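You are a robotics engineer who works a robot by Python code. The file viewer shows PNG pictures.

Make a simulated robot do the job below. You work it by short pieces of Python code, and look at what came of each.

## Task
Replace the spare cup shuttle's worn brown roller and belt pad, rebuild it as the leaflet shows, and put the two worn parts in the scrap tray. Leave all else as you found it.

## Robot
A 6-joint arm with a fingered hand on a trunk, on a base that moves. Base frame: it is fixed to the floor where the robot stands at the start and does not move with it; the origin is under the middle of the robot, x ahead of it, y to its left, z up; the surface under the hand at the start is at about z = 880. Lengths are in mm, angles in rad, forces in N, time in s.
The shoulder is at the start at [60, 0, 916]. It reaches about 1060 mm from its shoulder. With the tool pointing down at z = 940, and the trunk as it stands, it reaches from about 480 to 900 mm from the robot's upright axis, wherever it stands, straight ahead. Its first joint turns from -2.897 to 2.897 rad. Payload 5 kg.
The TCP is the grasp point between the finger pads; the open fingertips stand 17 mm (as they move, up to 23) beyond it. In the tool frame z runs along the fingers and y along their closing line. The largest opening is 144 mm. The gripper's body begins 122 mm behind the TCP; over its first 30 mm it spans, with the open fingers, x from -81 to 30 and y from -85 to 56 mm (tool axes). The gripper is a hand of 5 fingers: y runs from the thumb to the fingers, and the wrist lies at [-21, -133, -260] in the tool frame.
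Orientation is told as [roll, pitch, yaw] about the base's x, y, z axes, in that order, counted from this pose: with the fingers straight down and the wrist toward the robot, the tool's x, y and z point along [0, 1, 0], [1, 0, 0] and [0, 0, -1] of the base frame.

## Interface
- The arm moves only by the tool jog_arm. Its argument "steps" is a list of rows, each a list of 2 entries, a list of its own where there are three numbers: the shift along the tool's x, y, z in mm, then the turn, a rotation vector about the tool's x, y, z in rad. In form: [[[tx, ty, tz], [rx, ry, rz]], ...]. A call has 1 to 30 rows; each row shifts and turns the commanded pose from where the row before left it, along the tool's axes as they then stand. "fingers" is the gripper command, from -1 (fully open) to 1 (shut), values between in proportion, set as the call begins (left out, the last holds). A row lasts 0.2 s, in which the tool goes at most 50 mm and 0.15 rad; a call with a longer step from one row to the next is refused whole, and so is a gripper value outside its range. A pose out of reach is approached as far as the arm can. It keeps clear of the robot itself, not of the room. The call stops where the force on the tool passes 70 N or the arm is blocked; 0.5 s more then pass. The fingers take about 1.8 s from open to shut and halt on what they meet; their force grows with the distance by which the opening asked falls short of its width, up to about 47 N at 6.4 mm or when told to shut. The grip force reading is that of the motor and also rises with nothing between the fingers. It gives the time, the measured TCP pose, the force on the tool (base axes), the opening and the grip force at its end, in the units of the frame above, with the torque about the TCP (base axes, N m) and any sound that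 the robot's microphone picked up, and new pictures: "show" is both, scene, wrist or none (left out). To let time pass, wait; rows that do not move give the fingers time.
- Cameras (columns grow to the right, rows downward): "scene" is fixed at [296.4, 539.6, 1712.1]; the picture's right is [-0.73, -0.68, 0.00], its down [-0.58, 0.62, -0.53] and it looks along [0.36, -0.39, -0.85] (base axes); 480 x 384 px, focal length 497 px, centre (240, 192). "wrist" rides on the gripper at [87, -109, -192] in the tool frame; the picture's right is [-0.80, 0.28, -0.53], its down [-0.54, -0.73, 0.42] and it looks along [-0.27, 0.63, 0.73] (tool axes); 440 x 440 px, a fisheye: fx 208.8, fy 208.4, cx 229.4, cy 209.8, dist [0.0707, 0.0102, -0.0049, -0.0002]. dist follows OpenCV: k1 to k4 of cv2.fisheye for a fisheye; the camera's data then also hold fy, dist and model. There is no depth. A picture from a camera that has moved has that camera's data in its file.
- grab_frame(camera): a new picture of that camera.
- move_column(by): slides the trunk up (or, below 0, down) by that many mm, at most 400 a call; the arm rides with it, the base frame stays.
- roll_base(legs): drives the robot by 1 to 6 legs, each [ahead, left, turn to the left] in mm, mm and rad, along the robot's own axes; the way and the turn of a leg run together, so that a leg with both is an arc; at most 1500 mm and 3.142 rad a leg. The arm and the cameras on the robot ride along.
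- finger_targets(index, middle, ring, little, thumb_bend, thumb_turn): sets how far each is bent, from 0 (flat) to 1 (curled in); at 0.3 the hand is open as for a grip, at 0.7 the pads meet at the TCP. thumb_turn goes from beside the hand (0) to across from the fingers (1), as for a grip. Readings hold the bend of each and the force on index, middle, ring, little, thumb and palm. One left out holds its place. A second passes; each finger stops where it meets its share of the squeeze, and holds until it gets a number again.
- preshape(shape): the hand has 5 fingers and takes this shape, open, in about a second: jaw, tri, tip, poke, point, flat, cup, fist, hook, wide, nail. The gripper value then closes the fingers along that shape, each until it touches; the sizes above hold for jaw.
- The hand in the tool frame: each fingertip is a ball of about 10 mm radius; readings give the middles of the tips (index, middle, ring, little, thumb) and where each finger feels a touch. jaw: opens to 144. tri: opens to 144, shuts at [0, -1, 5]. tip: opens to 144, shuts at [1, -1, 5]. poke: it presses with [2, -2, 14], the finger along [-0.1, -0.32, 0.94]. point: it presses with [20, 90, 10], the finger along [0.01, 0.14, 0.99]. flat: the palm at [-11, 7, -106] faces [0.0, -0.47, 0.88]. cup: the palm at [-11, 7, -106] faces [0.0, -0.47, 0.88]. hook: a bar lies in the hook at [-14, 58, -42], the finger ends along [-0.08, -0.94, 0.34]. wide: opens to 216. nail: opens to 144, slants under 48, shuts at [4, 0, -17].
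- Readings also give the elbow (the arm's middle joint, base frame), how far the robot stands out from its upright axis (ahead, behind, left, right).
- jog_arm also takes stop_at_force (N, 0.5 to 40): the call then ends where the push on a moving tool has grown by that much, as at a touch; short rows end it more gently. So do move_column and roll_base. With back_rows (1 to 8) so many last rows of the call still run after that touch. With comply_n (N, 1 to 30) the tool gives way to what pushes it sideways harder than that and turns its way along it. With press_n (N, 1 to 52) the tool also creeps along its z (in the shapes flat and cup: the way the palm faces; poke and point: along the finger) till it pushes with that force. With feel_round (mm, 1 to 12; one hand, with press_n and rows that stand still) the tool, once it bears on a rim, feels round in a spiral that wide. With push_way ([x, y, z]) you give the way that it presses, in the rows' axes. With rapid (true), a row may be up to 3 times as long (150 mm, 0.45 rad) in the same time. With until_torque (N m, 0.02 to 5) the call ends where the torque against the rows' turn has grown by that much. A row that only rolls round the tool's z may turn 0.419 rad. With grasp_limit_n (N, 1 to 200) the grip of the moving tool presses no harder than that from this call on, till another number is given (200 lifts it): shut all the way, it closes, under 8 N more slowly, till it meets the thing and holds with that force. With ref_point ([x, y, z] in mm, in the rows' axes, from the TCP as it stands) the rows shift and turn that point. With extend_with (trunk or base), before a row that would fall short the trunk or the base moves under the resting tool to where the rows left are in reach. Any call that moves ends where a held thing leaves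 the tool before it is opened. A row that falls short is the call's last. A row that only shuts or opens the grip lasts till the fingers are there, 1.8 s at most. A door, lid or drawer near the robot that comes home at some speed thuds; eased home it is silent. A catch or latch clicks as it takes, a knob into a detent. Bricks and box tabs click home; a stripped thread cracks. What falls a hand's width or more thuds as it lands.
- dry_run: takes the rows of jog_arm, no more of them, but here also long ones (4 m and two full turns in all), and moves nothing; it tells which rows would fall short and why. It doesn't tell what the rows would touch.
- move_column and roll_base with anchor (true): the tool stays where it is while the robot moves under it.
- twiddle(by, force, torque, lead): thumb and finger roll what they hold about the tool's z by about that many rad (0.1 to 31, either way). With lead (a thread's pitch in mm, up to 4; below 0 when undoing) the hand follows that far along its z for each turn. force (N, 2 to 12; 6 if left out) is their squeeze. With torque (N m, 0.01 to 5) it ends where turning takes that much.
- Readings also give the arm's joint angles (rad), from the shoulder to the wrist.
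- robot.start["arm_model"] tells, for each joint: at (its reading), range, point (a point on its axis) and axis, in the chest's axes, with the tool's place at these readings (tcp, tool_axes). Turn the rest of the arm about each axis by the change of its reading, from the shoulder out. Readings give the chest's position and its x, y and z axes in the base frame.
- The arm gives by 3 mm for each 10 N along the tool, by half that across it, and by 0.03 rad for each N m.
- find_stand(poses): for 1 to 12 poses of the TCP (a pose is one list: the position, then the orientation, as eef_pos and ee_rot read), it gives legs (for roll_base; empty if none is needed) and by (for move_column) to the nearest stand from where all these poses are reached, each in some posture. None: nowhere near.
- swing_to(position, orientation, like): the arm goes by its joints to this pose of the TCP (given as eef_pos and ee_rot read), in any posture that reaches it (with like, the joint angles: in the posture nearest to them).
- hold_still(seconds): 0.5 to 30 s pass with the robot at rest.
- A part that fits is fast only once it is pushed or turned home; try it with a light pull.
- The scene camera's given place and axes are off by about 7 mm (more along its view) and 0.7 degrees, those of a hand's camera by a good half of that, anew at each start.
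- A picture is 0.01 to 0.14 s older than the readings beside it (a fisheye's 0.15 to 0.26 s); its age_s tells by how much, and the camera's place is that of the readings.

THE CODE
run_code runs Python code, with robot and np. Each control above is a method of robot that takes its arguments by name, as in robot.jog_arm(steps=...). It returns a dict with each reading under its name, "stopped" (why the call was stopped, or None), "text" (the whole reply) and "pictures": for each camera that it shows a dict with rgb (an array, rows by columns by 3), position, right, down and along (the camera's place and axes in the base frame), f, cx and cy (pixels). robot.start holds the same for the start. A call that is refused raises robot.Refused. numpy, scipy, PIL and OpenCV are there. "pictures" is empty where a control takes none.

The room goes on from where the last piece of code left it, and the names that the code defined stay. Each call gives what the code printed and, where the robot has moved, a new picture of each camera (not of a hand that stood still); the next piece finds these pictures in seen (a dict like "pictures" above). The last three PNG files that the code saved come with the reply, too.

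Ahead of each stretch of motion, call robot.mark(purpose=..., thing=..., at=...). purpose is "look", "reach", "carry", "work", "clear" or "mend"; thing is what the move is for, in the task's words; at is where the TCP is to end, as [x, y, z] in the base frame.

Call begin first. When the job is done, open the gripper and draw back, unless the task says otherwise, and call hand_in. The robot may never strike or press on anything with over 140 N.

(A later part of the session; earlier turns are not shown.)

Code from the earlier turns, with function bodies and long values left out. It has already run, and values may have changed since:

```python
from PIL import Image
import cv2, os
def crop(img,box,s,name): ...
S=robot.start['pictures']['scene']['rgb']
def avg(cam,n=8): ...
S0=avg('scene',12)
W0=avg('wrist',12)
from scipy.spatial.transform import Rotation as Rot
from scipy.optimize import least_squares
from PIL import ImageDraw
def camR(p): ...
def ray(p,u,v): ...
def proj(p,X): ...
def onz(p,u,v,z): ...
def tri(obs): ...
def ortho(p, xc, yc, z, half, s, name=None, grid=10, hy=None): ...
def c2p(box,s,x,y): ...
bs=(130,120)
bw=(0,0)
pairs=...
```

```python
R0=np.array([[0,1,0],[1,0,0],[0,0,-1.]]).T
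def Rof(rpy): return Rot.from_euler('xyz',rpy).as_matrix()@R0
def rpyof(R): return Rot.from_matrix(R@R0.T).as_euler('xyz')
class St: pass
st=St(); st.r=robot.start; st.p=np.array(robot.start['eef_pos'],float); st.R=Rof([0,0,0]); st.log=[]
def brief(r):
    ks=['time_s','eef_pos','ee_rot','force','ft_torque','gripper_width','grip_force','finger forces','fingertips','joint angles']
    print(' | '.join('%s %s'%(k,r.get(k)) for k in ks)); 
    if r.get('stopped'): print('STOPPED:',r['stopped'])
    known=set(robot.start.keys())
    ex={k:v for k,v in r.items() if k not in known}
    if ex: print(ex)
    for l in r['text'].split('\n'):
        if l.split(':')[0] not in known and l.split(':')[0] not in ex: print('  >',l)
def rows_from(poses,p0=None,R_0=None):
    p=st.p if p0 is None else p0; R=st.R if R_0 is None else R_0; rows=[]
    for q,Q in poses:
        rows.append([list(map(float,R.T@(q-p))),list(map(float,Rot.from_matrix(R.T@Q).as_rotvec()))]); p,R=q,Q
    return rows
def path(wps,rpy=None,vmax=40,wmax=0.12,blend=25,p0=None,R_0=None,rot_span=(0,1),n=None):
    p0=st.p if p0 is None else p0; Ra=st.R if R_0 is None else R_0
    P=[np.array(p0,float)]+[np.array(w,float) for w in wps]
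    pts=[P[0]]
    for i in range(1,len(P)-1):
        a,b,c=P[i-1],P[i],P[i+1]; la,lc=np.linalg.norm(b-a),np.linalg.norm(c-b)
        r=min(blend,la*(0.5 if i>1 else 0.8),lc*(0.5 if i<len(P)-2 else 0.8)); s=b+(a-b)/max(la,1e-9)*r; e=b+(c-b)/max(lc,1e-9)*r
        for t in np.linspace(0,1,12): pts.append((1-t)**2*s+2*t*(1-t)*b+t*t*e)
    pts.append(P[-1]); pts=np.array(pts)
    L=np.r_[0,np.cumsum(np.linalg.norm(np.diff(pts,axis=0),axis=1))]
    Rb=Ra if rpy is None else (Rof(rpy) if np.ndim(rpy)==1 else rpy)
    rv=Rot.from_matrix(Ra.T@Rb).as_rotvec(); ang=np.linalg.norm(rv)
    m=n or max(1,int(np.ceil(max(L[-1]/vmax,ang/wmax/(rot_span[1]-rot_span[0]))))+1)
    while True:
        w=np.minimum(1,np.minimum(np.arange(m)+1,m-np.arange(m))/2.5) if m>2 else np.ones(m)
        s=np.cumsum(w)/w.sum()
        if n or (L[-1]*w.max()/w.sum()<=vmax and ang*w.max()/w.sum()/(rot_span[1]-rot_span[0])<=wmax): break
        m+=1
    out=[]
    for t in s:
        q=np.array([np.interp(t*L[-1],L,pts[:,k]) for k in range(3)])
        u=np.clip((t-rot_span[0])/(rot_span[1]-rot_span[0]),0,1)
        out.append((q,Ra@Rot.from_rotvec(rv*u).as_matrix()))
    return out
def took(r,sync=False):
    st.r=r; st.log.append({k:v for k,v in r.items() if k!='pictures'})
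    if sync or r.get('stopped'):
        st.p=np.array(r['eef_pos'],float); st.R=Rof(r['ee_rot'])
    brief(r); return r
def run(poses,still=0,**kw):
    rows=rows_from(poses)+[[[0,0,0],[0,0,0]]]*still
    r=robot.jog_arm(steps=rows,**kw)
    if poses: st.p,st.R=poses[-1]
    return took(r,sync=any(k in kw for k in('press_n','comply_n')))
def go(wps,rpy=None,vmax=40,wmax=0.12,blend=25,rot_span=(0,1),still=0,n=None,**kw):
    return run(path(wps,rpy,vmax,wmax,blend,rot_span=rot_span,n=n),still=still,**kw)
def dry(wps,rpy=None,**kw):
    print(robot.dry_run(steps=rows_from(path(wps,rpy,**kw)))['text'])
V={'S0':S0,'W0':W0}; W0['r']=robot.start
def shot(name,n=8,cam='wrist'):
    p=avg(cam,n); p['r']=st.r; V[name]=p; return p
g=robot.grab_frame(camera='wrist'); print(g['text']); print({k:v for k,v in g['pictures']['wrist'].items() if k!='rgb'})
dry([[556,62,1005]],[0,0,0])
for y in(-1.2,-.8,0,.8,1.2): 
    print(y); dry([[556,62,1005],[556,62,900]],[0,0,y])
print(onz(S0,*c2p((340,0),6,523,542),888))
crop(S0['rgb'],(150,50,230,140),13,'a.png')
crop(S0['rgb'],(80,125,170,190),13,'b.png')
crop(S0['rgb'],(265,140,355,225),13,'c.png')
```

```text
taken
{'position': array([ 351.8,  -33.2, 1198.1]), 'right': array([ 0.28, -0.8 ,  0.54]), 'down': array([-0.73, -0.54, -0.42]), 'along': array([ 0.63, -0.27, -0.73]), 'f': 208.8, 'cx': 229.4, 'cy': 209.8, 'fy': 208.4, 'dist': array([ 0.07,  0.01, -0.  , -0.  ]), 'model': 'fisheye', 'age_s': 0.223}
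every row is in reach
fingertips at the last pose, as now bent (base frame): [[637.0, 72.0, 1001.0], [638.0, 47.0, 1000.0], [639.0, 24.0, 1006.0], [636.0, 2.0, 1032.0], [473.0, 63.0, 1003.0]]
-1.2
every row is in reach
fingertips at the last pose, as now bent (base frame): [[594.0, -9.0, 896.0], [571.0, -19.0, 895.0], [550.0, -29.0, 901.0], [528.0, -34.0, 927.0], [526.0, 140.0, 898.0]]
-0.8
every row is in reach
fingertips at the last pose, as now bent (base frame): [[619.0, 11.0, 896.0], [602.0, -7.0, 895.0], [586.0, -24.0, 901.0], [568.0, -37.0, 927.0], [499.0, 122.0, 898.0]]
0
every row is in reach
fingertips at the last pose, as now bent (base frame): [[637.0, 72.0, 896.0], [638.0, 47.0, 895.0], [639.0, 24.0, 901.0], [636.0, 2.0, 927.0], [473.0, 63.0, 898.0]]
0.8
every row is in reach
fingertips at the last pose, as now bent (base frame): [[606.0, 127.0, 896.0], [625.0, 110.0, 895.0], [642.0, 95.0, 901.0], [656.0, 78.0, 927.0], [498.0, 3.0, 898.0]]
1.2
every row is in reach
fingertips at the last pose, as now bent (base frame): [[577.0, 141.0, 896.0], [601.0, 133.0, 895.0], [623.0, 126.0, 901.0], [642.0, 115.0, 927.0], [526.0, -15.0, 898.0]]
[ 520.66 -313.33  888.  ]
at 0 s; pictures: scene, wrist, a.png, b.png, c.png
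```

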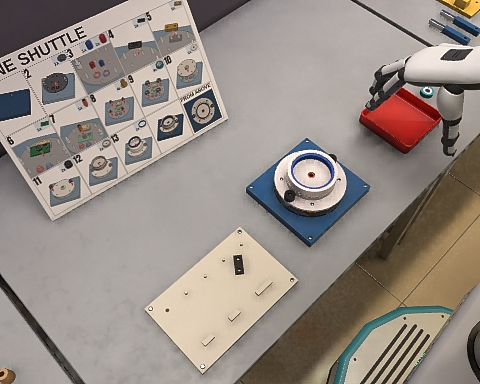

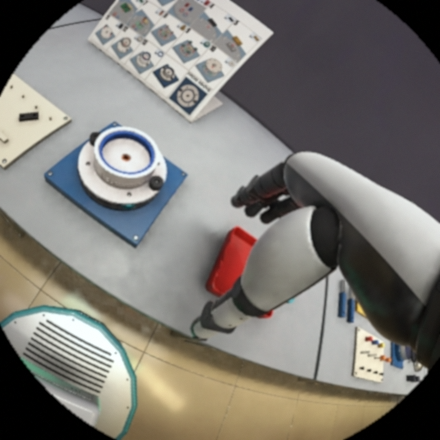

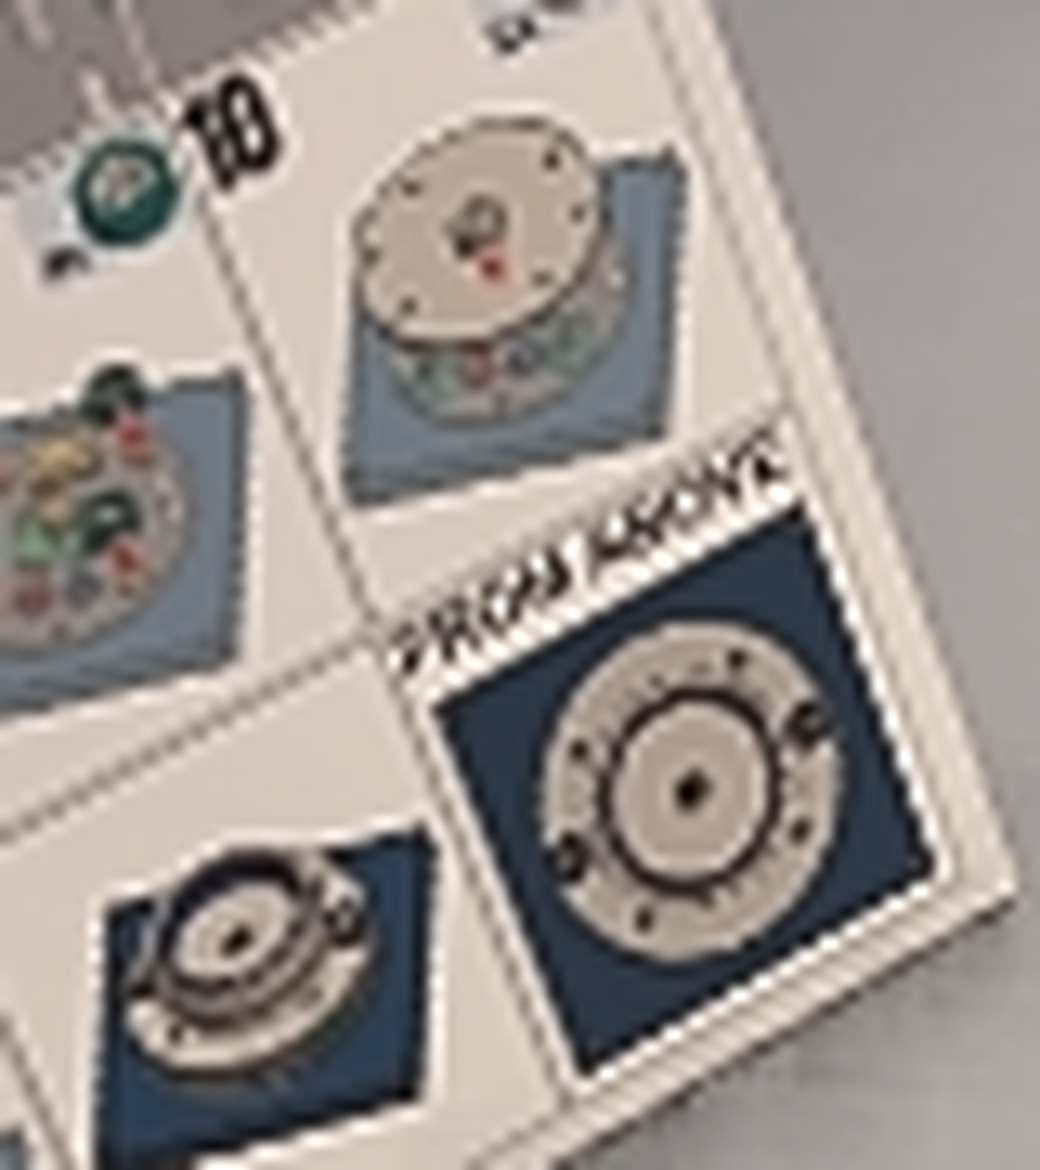

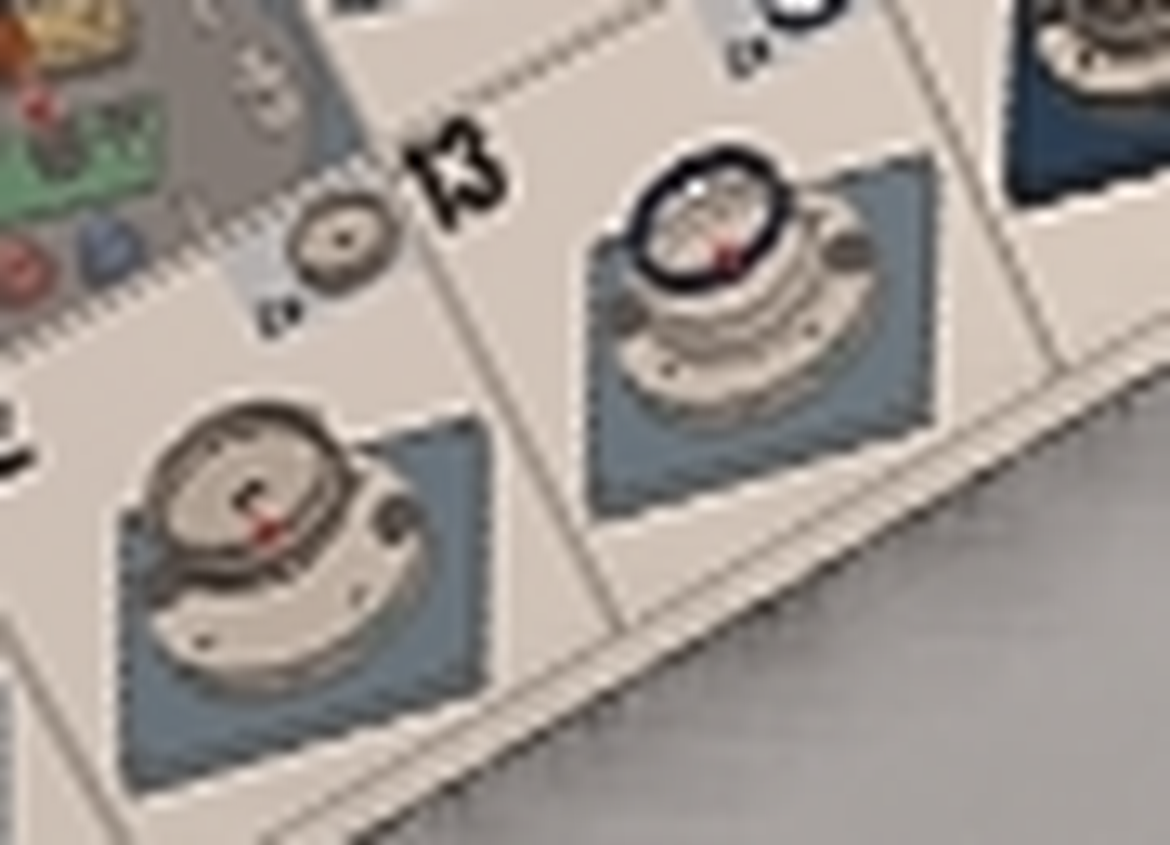

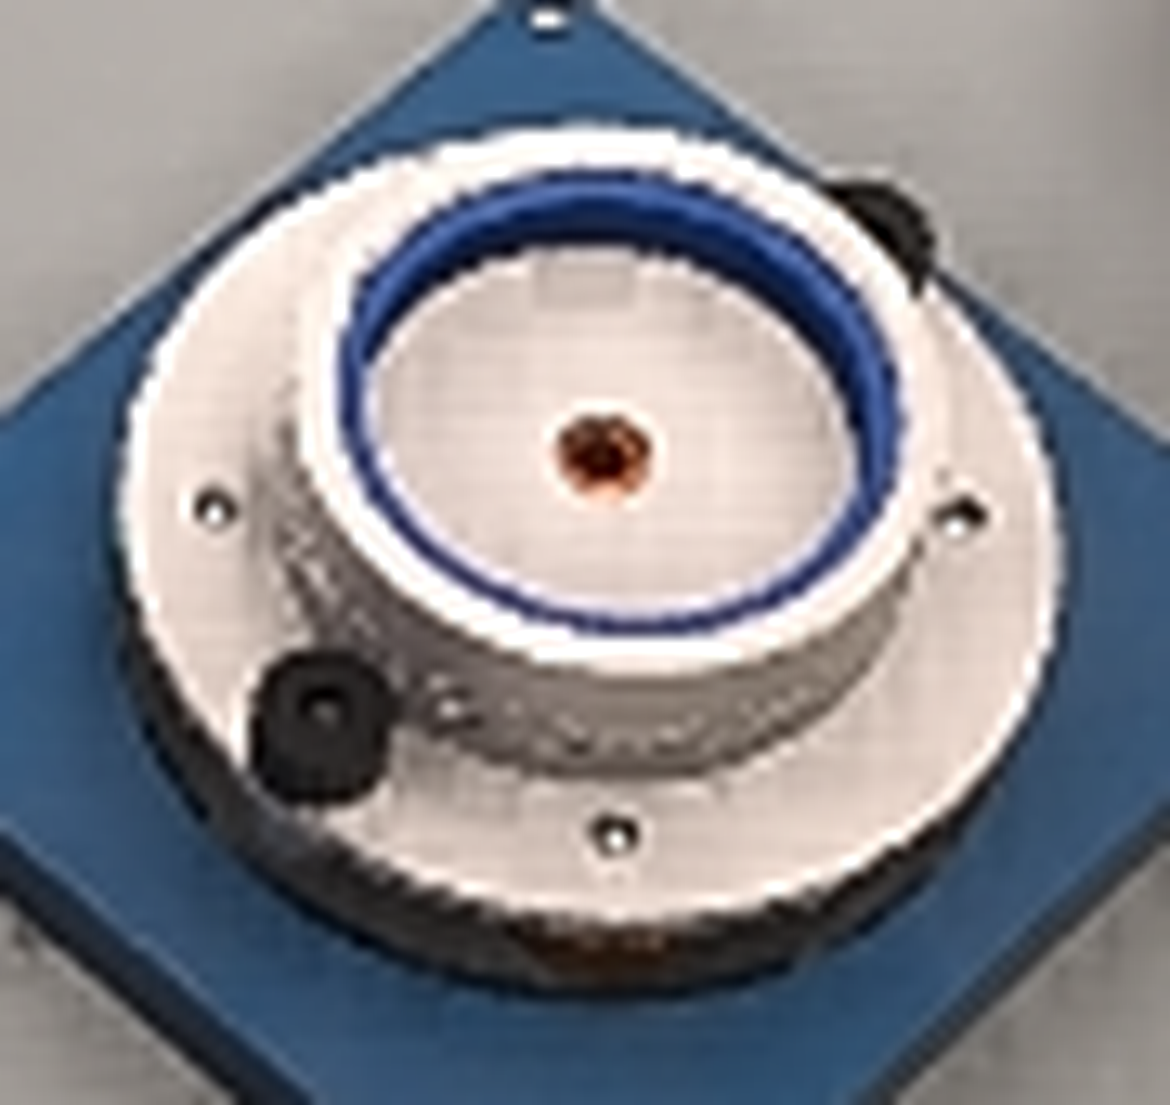

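```python
robot.mark(purpose='reach',thing='cup nest',at=[556,62,945])
took(robot.preshape(shape='tri'))
go([[556,62,1005]],[0,0,0],fingers=-1)
W1=shot('W1'); S1=shot('S1',cam='scene')
print({k:v for k,v in W1.items() if k in('position','right','down','along')})
crop(W1['rgb'],(0,0,440,440),3,'a.png')
crop(S1['rgb'],(340,40,480,180),7,'b.png')
```

```text
time_s 0.9 | eef_pos [460.2, -122.2, 1006.1] | ee_rot [-0.002, -0.002, -0.002] | force [0.2, 0.3, -0.9] | ft_torque [-0.03, 0.02, 0.01] | gripper_width 142.4 | grip_force 0.1 | finger forces [0.0, 0.1, 0.0, 0.0, 0.0, 0.0] | fingertips [[11.9, 81.0, 5.4], [-12.8, 82.2, 5.9], [-35.8, -10.8, -74.5], [-51.6, -13.8, -78.7], [-0.7, -83.2, 3.6]] | joint angles [0.489, -0.422, 0.0, 2.058, 0.052, 1.112, -0.913]
time_s 3.4 | eef_pos [556.2, 60.5, 1005.1] | ee_rot [-0.002, 0.0, -0.002] | force [-0.9, 0.5, 0.0] | ft_torque [0.02, -0.04, 0.0] | gripper_width 142.4 | grip_force 0.1 | finger forces [0.0, 0.0, 0.1, 0.0, 0.1, 0.1] | fingertips [[12.5, 81.1, 4.8], [-12.5, 81.8, 6.2], [-35.2, -10.1, -77.8], [-51.2, -11.7, -86.5], [-0.7, -83.2, 3.6]] | joint angles [-0.108, -0.244, 0.0, 1.916, -0.346, 0.967, -0.11]
{"joints allow a turn about the tool's z of": [2.094, -1.92]}
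{'position': array([ 446.9,  149.9, 1197.3]), 'right': array([ 0.28, -0.8 ,  0.54]), 'down': array([-0.73, -0.54, -0.42]), 'along': array([ 0.63, -0.27, -0.73])}
at 3 s; pictures: scene, wrist, a.png, b.png
```

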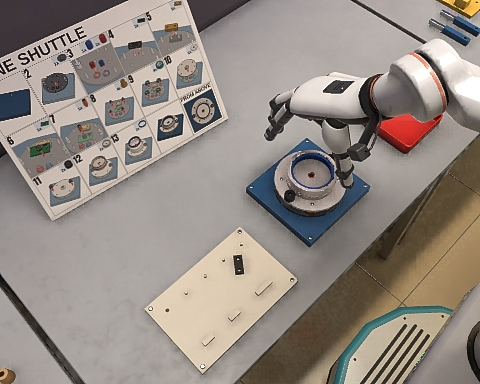

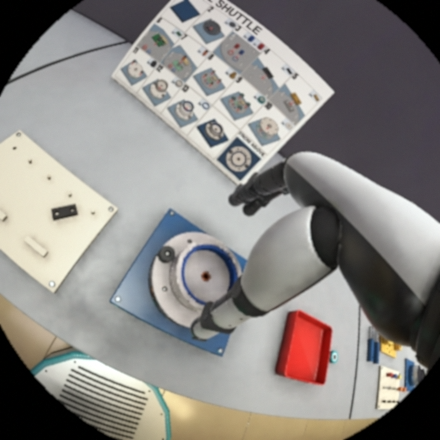

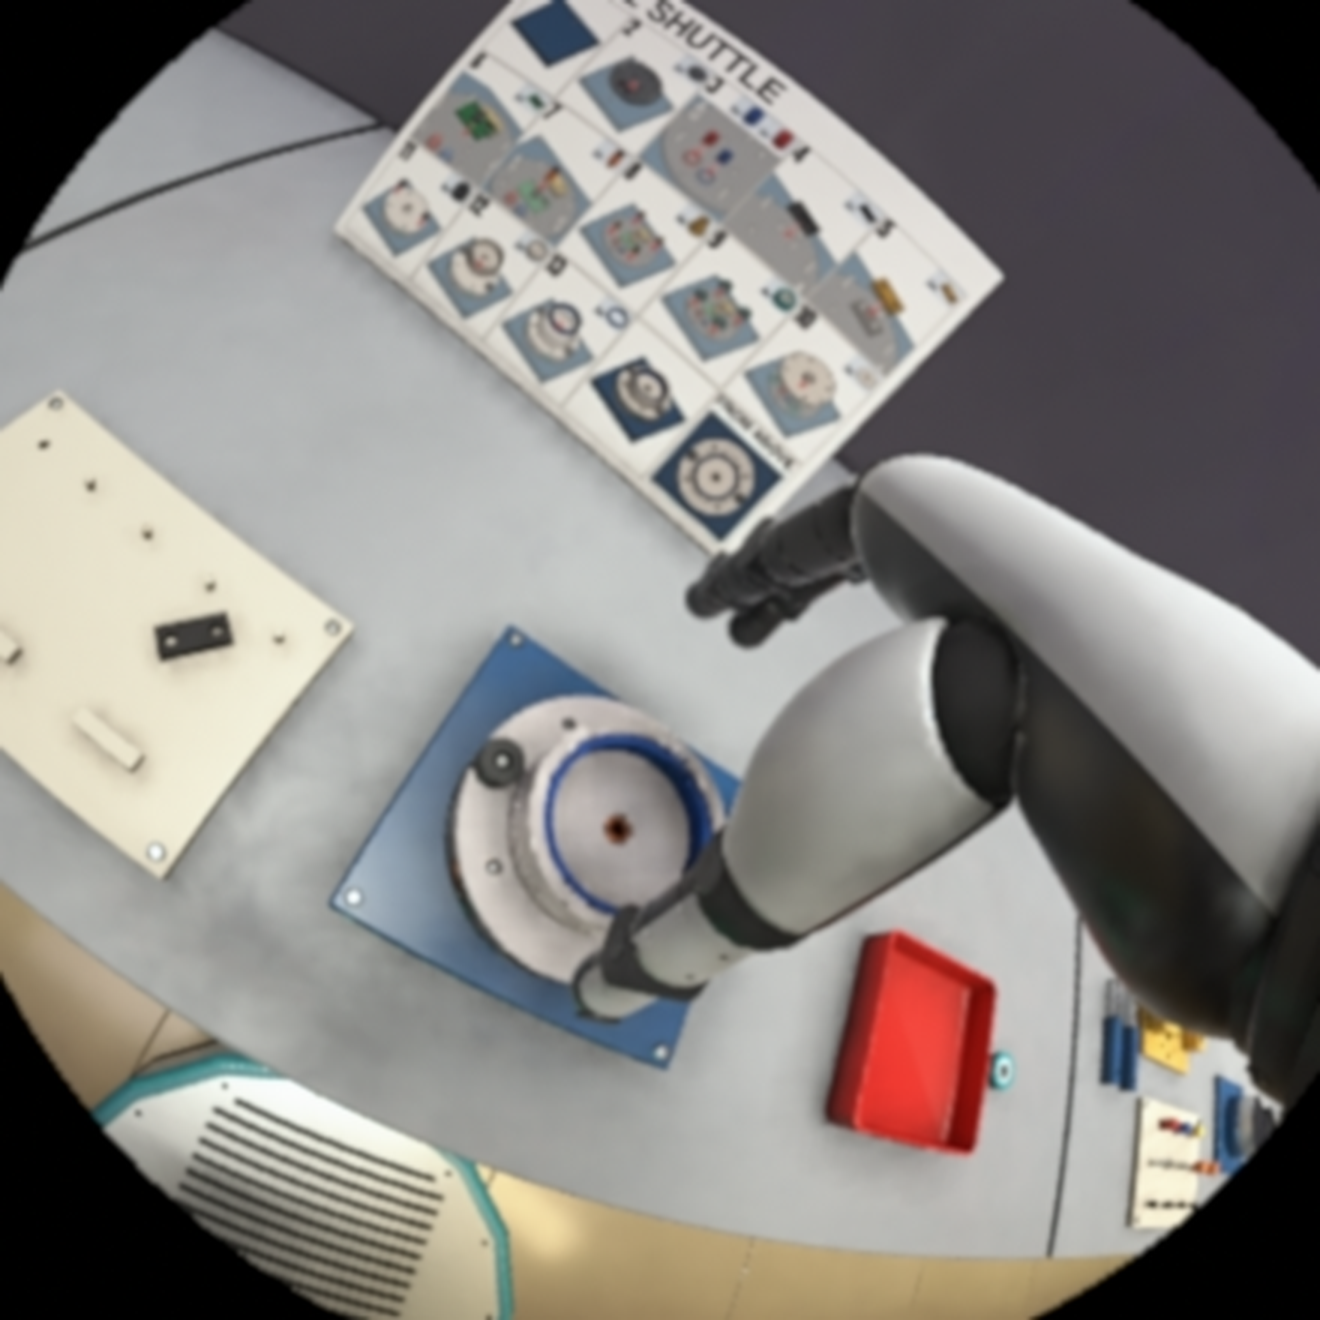

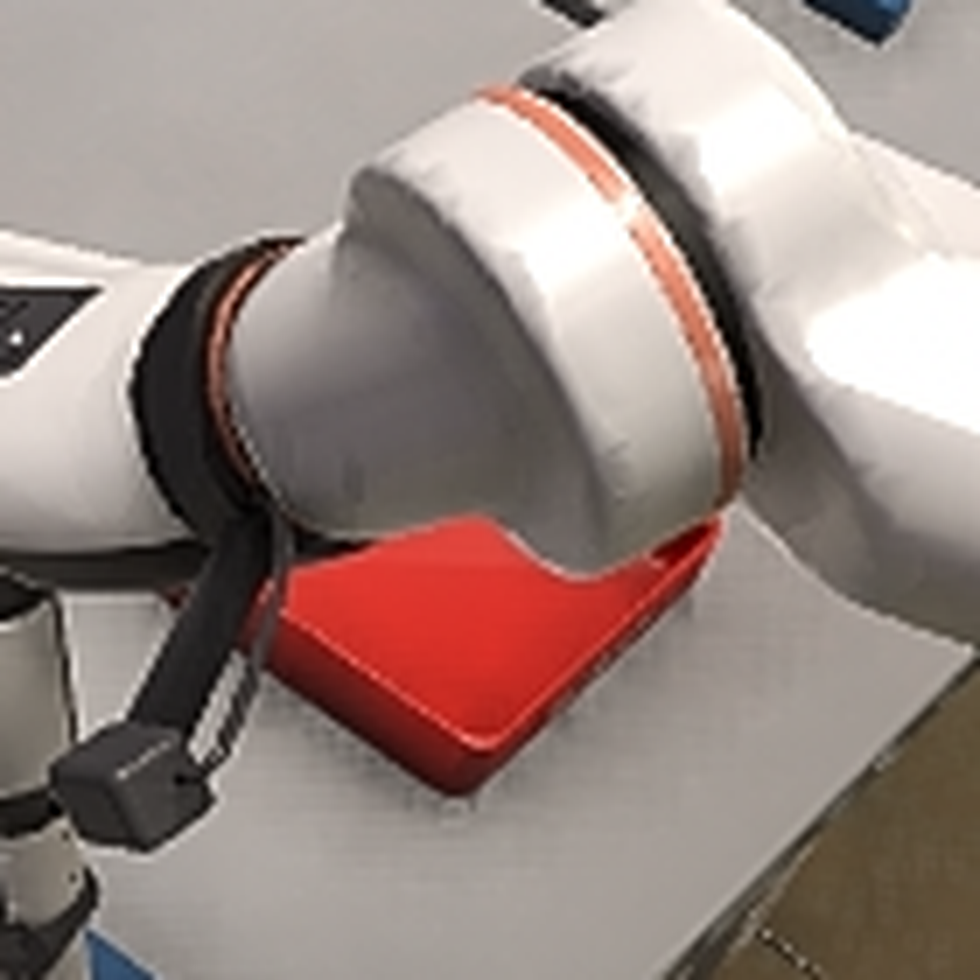

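```python
def patches(p,pts,half=9,s=10,name='a.png',cols=7):
    n=len(pts); W=2*half*s; rows=(n+cols-1)//cols
    out=Image.new('RGB',(W*min(cols,n),W*rows))
    for i,(k,(u,v)) in enumerate(pts.items()):
        g=(np.arange(W)+.5)/s-half
        U,Vv=np.meshgrid(u+g,v+g)
        im=Image.fromarray(cv2.remap(p['rgb'],U.astype(np.float32),Vv.astype(np.float32),cv2.INTER_CUBIC))
        d=ImageDraw.Draw(im); c=W/2
        d.line([c-6,c,c+6,c],fill=(255,0,0)); d.line([c,c-6,c,c+6],fill=(255,0,0)); d.text((2,2),k,fill=(255,0,255))
        out.paste(im,((i%cols)*W,(i//cols)*W))
    out.save(name)
O={}
O['S0']={k:c2p(bs,4.5,*v) for k,v in dict(b_fr=(797,96),b_fl=(546,302),b_nl=(811,530),b_nr=(1059,298),plunger=(816,246),nutL=(718,335),h_nl=(821,379),h_nr=(940,268),h_fl=(682,265),k_fr=(493,502),k_nr=(729,718),k_fl=(93,849),k_nl=(327,1109),khole=(168,856)).items()}
O['S0']['newroller']=c2p((340,0),6,524,542)
O['W0']={k:c2p(bw,4.5,*v) for k,v in dict(b_fr=(827,784),b_fl=(517,560),b_nl=(226,782),b_nr=(612,1070),plunger=(567,708),h_nl=(397,736),h_nr=(582,875),k_fr=(295,532),k_nr=(20,725),nutR=(705,820)).items()}
O['W1']={k:c2p(bw,3,*v) for k,v in dict(b_fl=(515,638),b_nl=(353,897),b_nr=(660,1052),plunger=(618,828),nutL=(501,762),h_nl=(493,866),h_fl=(569,724),k_fr=(333,627),k_nr=(155,852),k_fl=(56,404),khole=(44,444),newroller=(1003,1070)).items()}
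for k,n in zip(['S0','W0','W1'],'abc'): patches(V[k],O[k],name=n+'.png')
```

```text
at 3 s; pictures: a.png, b.png, c.png
```

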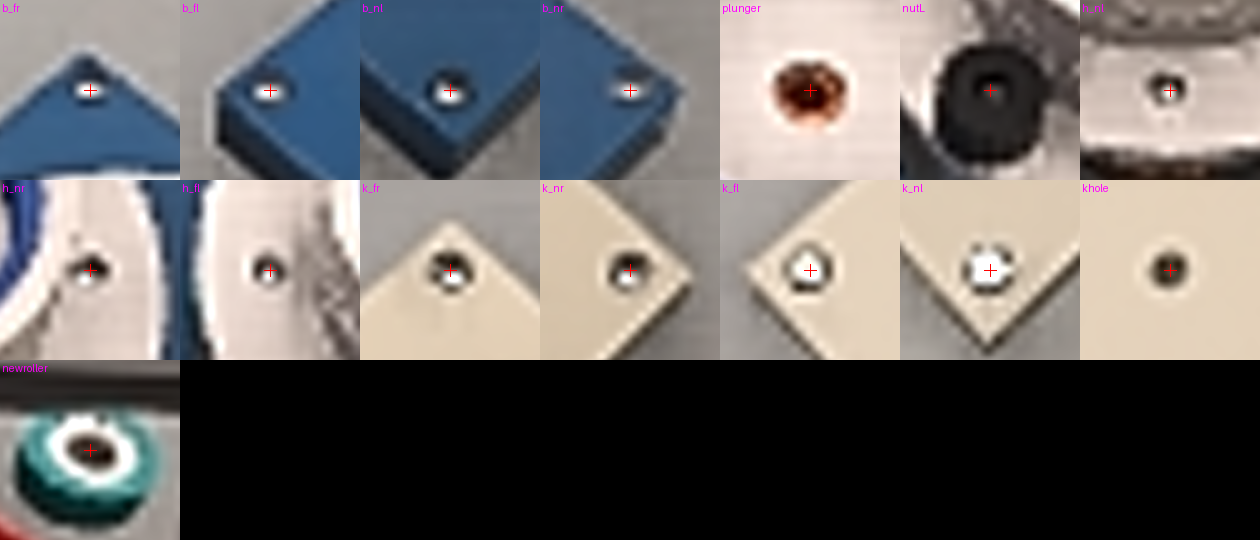

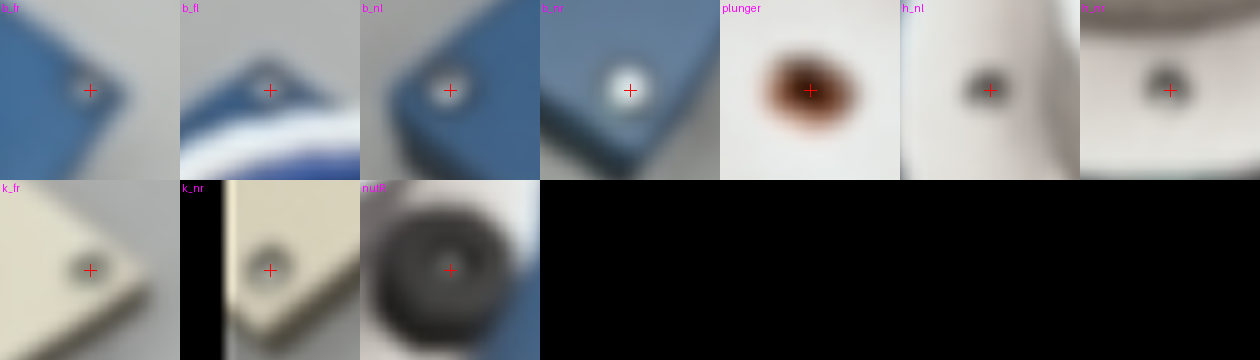

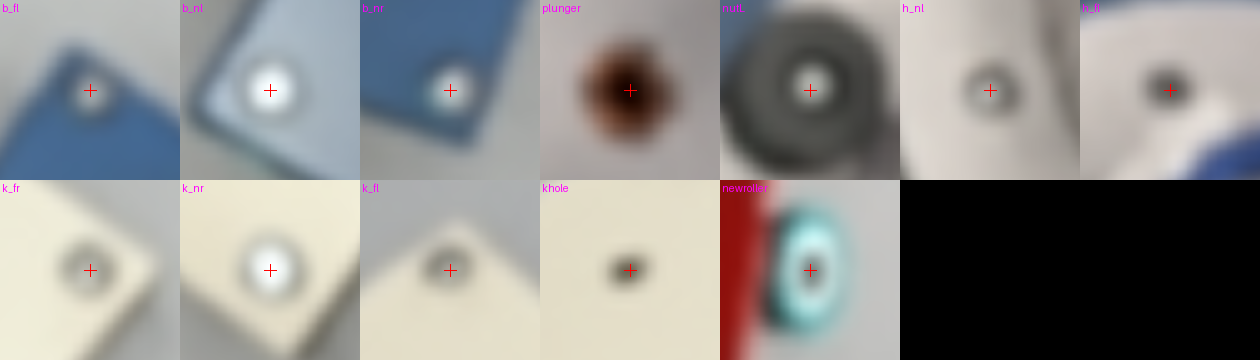

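```python
CAL={'s':np.zeros(6),'w':np.zeros(6),'v':{}}
def fix(p,name=None,cal=None):
    cal=cal or CAL
    c=cal['w'] if p.get('model')=='fisheye' else cal['s']
    if name in cal['v']: c=c+cal['v'][name]
    R=camR(p); R2=R@Rot.from_rotvec(c[3:]).as_matrix()
    q=dict(p); q['position']=p['position']+R@c[:3]; q['right'],q['down'],q['along']=R2.T
    return q
def C(name): return fix(V[name],name)
PT={}
def BA(extra=None,verbose=True):
    views=list(O); wv=[v for v in views if V[v].get('model')=='fisheye']
    names=sorted({k for v in views for k in O[v]}); names=[k for k in names if sum(k in O[v] for v in views)>=2]
    X0=[PT[k] if k in PT else tri([(C(v),*O[v][k]) for v in views if k in O[v]])[0] for k in names]
    x0=np.r_[CAL['s'],CAL['w'],np.zeros(6*len(wv)),np.ravel(X0)]
    def un(x):
        cal={'s':x[:6],'w':x[6:12],'v':{v:x[12+6*i:18+6*i] for i,v in enumerate(wv)}}
        return cal,dict(zip(names,x[12+6*len(wv):].reshape(-1,3)))
    def res(x):
        cal,P=un(x); r=[]
        for v in views:
            q=fix(V[v],v,cal); ks=[k for k in O[v] if k in P]
            r+=list(((proj(q,np.array([P[k] for k in ks]))-np.array([O[v][k] for k in ks]))/0.3).ravel())
        r+=list(cal['s']/[5,5,8,.008,.008,.008])+list(cal['w']/[2.5,2.5,4,.005,.005,.005])
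        for v in wv: r+=list(cal['v'][v]/[.3,.3,.3,.001,.001,.001])
        for grp in (['b_fr','b_fl','b_nl','b_nr'],['k_fr','k_nr','k_fl'],['h_nl','h_nr','h_fl']):
            z=np.array([P[k][2] for k in grp]); r+=list((z-z.mean())/0.1)
        r+=list((P['b_fr']+P['b_nl']-P['b_fl']-P['b_nr'])/0.2)
        r.append((P['b_fr']-P['b_fl'])@(P['b_nl']-P['b_fl'])/170/0.2)
        r.append((P['k_fl']-P['k_fr'])@(P['k_nr']-P['k_fr'])/200/0.2)
        if extra: r+=list(extra(cal,P))
        return np.array(r)
    s=least_squares(res,x0,loss='soft_l1',x_scale='jac'); cal,P=un(s.x); CAL.update(cal); PT.update(P)
    cov=np.linalg.inv(s.jac.T@s.jac); sd=np.sqrt(np.diag(cov))
    if verbose:
        print('s',cal['s'][:3],cal['s'][3:]*1000,'w',cal['w'][:3],cal['w'][3:]*1000,'sd w',sd[6:9],sd[9:12]*1000,'cost',s.cost)
        for i,k in enumerate(names): print(k,P[k],sd[12+6*len(wv)+3*i:][:3],{v:(proj(C(v),P[k])-O[v][k]).round(1).tolist() for v in views if k in O[v]})
for v,k,d in [('S0','h_nl',(-.3,0)),('S0','b_nr',(.2,-.2)),('S0','b_fr',(0,-.2)),('S0','b_fl',(0,-.2)),('W0','h_nl',(-.2,.1)),('W0','h_nr',(-.2,0)),('W0','k_nr',(-.2,-.2)),('W1','k_fl',(-.3,-.2)),('W1','nutL',(.2,-.2))]:
    O[v][k]=tuple(np.array(O[v][k])+d)
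BA()
def tipsb(r): return np.array(r['eef_pos'])+np.array(r['fingertips'])@Rof(r['ee_rot']).T
def overlay(name,curves,box,s,out,dots=None):
    p=C(name); im=Image.fromarray(p['rgb']).crop(box); im=im.resize((int(im.width*s),int(im.height*s)),Image.BICUBIC); d=ImageDraw.Draw(im)
    cols=[(255,0,0),(0,255,0),(255,255,0),(255,0,255),(0,255,255),(255,128,0)]
    for i,c in enumerate(curves):
        uv=(proj(p,np.atleast_2d(c))-box[:2]+.5)*s
        for u,v in uv: d.ellipse([u-1,v-1,u+1,v+1],fill=cols[i%6])
    if out: im.save(out)
    return im
def circ(c,r,n=60): 
    t=np.linspace(0,2*np.pi,n,endpoint=False); return np.array(c)+r*np.stack([np.cos(t),np.sin(t),0*t],1)
def ball(p,c,r=10,n=30):
    d=c-p['position']; d/=np.linalg.norm(d); a=np.cross(d,[0,1,0.3]); a/=np.linalg.norm(a); b=np.cross(d,a)
    t=np.linspace(0,2*np.pi,n,endpoint=False); return c+r*(np.cos(t)[:,None]*a+np.sin(t)[:,None]*b)
T=tipsb(V['W1']['r'])
overlay('W1',[ball(C('W1'),T[i]) for i in(0,1,4)],(140,160,290,360),6,'a.png')
overlay('S1',[ball(C('S1'),T[i]) for i in(0,1,4)],(250,100,380,220),8,'b.png')
```

```text
s [ 4.84 -4.4  -9.6 ] [ 2.17  8.93 -4.49] w [-1.21 -0.37  2.01] [ 4.15 -1.28  6.46] sd w [2.79 2.47 4.52] [3.55 3.68 2.89] cost 11.3294027768669
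b_fl [625.4  134.56 902.07] [3.87 3.11 4.05] {'S0': [0.0, 0.2], 'W0': [0.3, -0.1], 'W1': [0.2, 0.7]}
b_fr [617.44 -28.72 902.07] [3.92 3.16 4.05] {'S0': [-0.2, -0.1], 'W0': [-0.1, -0.0]}
b_nl [471.99 141.98 902.06] [3.63 3.06 4.04] {'S0': [0.1, 0.0], 'W0': [-0.0, -0.1], 'W1': [-0.3, -0.1]}
b_nr [464.02 -21.27 902.06] [3.69 3.11 4.04] {'S0': [-0.0, -0.1], 'W0': [-0.2, 0.4], 'W1': [0.2, -0.3]}
h_fl [585.54  93.56 928.  ] [3.74 3.08 3.99] {'S0': [-0.0, -0.1], 'W1': [-0.1, 0.0]}
h_nl [507.98  97.3  928.  ] [3.63 3.03 3.99] {'S0': [-0.1, -0.4], 'W0': [-0.1, 0.0], 'W1': [-0.1, 0.1]}
h_nr [504.15  19.83 928.01] [3.67 3.05 3.99] {'S0': [-0.0, 0.1], 'W0': [0.1, 0.0]}
k_fl [589.49 430.7  892.12] [3.86 3.43 4.13] {'S0': [-0.1, -0.0], 'W1': [0.0, 0.0]}
k_fr [579.25 217.72 892.11] [3.79 3.09 4.13] {'S0': [0.1, -0.0], 'W0': [0.0, -0.1], 'W1': [-0.2, -0.0]}
k_nr [445.85 224.16 892.12] [3.64 3.09 4.13] {'S0': [0.2, 0.1], 'W0': [-0.1, 0.0], 'W1': [0.2, -0.1]}
khole [567.07 412.89 891.24] [3.84 3.38 4.27] {'S0': [-0.1, -0.1], 'W1': [-0.1, 0.1]}
newroller [ 514.61 -339.94  888.18] [4.2  8.96 7.45] {'S0': [0.0, 0.0], 'W1': [0.0, -0.1]}
nutL [548.25 115.35 937.45] [3.72 3.08 4.49] {'S0': [0.1, 0.1], 'W1': [0.1, -0.1]}
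plunger [544.87  56.54 943.14] [3.65 3.05 4.01] {'S0': [-0.1, 0.1], 'W0': [0.2, -0.1], 'W1': [-0.1, 0.2]}
at 3 s; pictures: a.png, b.png
```

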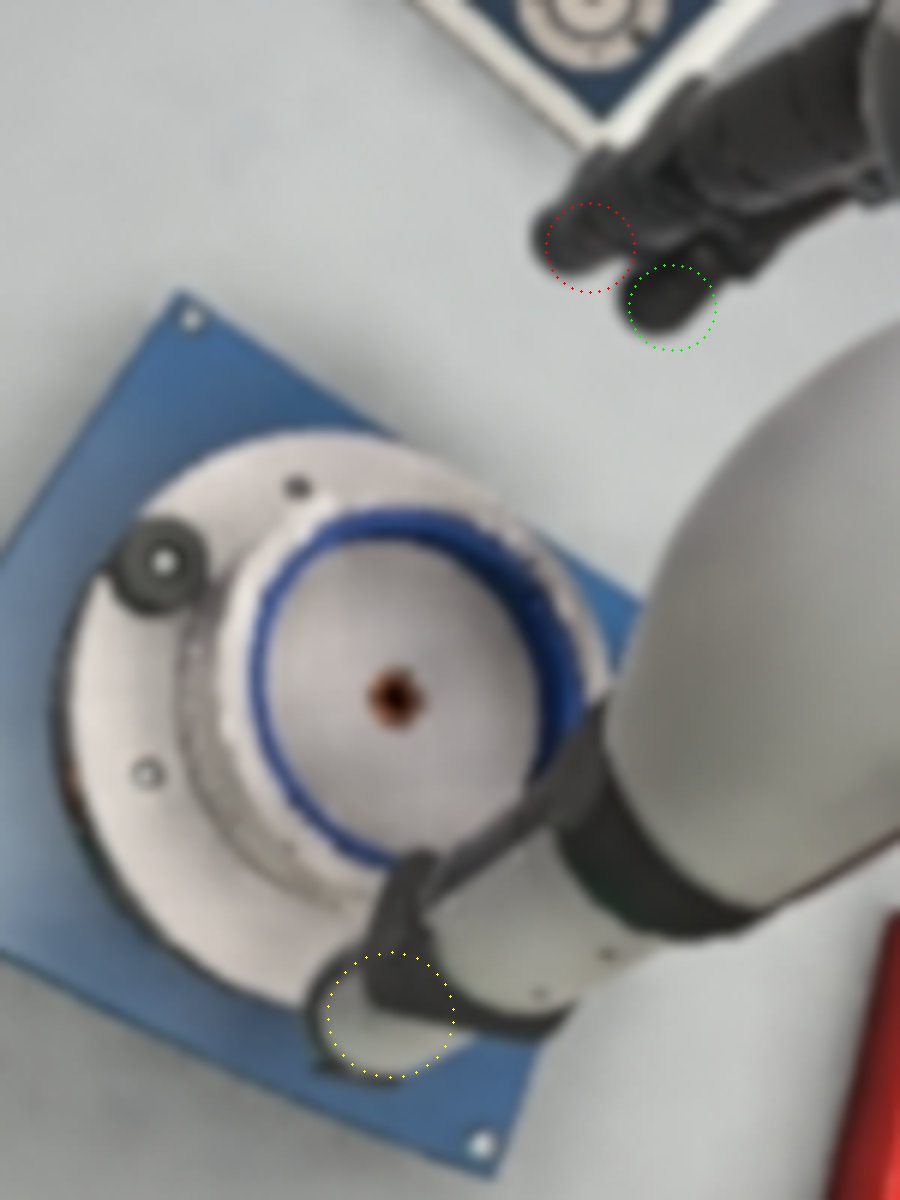

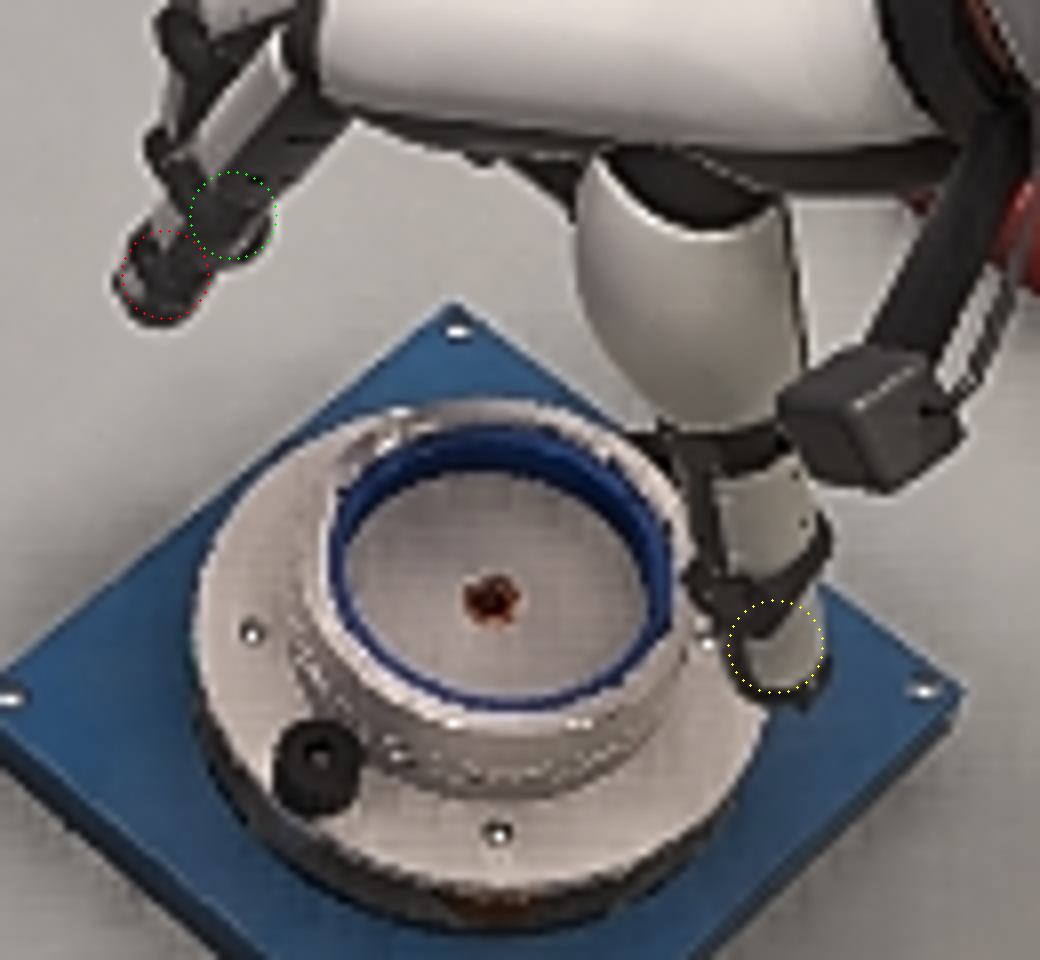

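```python
AM=robot.start['arm_model']
def FK(r):
    q=np.array(r['joint angles']); p=np.array(AM['tcp'],float); R=np.array(AM['tool_axes'],float).T
    for i in reversed(range(7)):
        a=np.array(AM['axis'][i],float)
        if np.linalg.norm(a)<.1: continue
        Q=Rot.from_rotvec(a/np.linalg.norm(a)*(q[i]-AM['at'][i])).as_matrix(); o=np.array(AM['point'][i])
        p=o+Q@(p-o); R=Q@R
    A=np.array(r['chest axes']).T
    return np.array(r['chest position'])+A@p, rpyof(A@R)
for n in('W0','W1'):
    r=V[n]['r']; R=Rof(r['ee_rot']); f=FK(r)
    print(n,f[0],f[1]*1000,r['eef_pos'],r['ee_rot'],r['chest position'],R.T@(V[n]['position']-r['eef_pos']),(R.T@camR(V[n])).round(4).tolist())
TIPO=[('W1',0,c2p((140,160),6,572,238)),('W1',1,c2p((140,160),6,658,298)),('W1',4,c2p((140,160),6,372,1015)),
      ('S1',0,c2p((250,100),8,158,283)),('S1',1,c2p((250,100),8,231,222)),('S1',4,c2p((250,100),8,778,655))]
def extra(cal,P):
    r=[]
    for v,i,uv in TIPO: r+=list((proj(fix(V[v],v,cal),tipsb(V[v]['r'])[i])-uv)/0.7)
    return r
BA(extra); print(np.array(extra(CAL,PT))*.7)
S0['r']=robot.start
T0=tipsb(robot.start)
overlay('S0',[ball(C('S0'),T0[i]) for i in(0,1,2,4)],(350,60,480,170),8,'c.png')
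overlay('W1',[ball(C('W1'),T[i]) for i in(0,1,4)],(140,160,290,360),6,'a.png')
```

```text
W0 [ 460.85 -121.44 1005.52] [-1.18  0.87 -1.56] [460.3, -122.2, 1005.9] [0.0, -0.002, -0.002] [0.7, 0.5, 914.6] [  88.78 -108.29 -192.42] [[-0.7951, -0.5443, -0.2674], [0.2855, -0.725, 0.6268], [-0.535, 0.422, 0.7319]]
W1 [ 556.76   60.96 1004.68] [-0.97  0.16 -0.46] [556.2, 60.5, 1005.1] [-0.002, 0.0, -0.002] [1.0, 0.7, 914.6] [  88.8  -109.48 -192.38] [[-0.7963, -0.543, -0.2665], [0.2852, -0.7257, 0.6261], [-0.5334, 0.4226, 0.7327]]
s [ 3.77 -5.82 -5.09] [ 3.47 11.67 -3.55] w [1.05 1.3  5.24] [3.43 0.64 7.31] sd w [0.94 1.12 1.49] [3.24 3.31 2.71] cost 14.063560577180272
b_fl [627.27 130.26 900.14] [1.21 0.91 1.78] {'S0': [0.0, 0.2], 'W0': [0.3, -0.1], 'W1': [0.1, 0.7]}
b_fr [619.06 -33.06 900.14] [1.25 1.1  1.78] {'S0': [-0.2, -0.1], 'W0': [-0.1, 0.0]}
b_nl [473.82 137.93 900.13] [0.87 0.93 1.78] {'S0': [0.2, 0.0], 'W0': [-0.0, -0.2], 'W1': [-0.3, -0.1]}
b_nr [465.59 -25.36 900.13] [0.91 1.1  1.78] {'S0': [-0.0, -0.1], 'W0': [-0.1, 0.4], 'W1': [0.2, -0.4]}
h_fl [587.35  89.31 926.  ] [1.03 0.96 1.7 ] {'S0': [-0.0, -0.2], 'W1': [-0.1, 0.0]}
h_nl [509.75  93.21 926.  ] [0.84 0.88 1.7 ] {'S0': [-0.0, -0.4], 'W0': [-0.1, 0.0], 'W1': [-0.1, 0.0]}
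h_nr [505.86  15.75 926.01] [0.93 0.97 1.7 ] {'S0': [-0.0, 0.1], 'W0': [0.1, 0.0]}
k_fl [591.81 426.44 890.03] [1.46 1.48 2.03] {'S0': [-0.1, -0.0], 'W1': [0.0, 0.0]}
k_fr [581.27 213.54 890.03] [1.14 0.91 2.03] {'S0': [0.1, -0.0], 'W0': [-0.0, -0.1], 'W1': [-0.2, -0.0]}
k_nr [447.84 220.17 890.03] [0.96 1.   2.03] {'S0': [0.3, 0.2], 'W0': [-0.1, 0.0], 'W1': [0.3, -0.2]}
khole [569.37 408.68 889.18] [1.42 1.44 2.3 ] {'S0': [-0.1, -0.1], 'W1': [-0.1, 0.1]}
newroller [ 515.49 -344.23  886.86] [2.01 8.4  6.36] {'S0': [0.0, 0.1], 'W1': [0.0, -0.1]}
nutL [550.18 111.14 935.13] [1.16 1.01 2.63] {'S0': [0.1, 0.1], 'W1': [0.1, -0.1]}
plunger [546.57  52.38 941.2 ] [0.91 0.92 1.71] {'S0': [-0.0, 0.0], 'W0': [0.2, -0.1], 'W1': [-0.1, 0.1]}
[ 0.86  0.13  0.46  0.25 -0.13  0.06  0.19  0.06 -0.43  0.24 -0.59  0.22]
at 3 s; pictures: c.png, a.png
```

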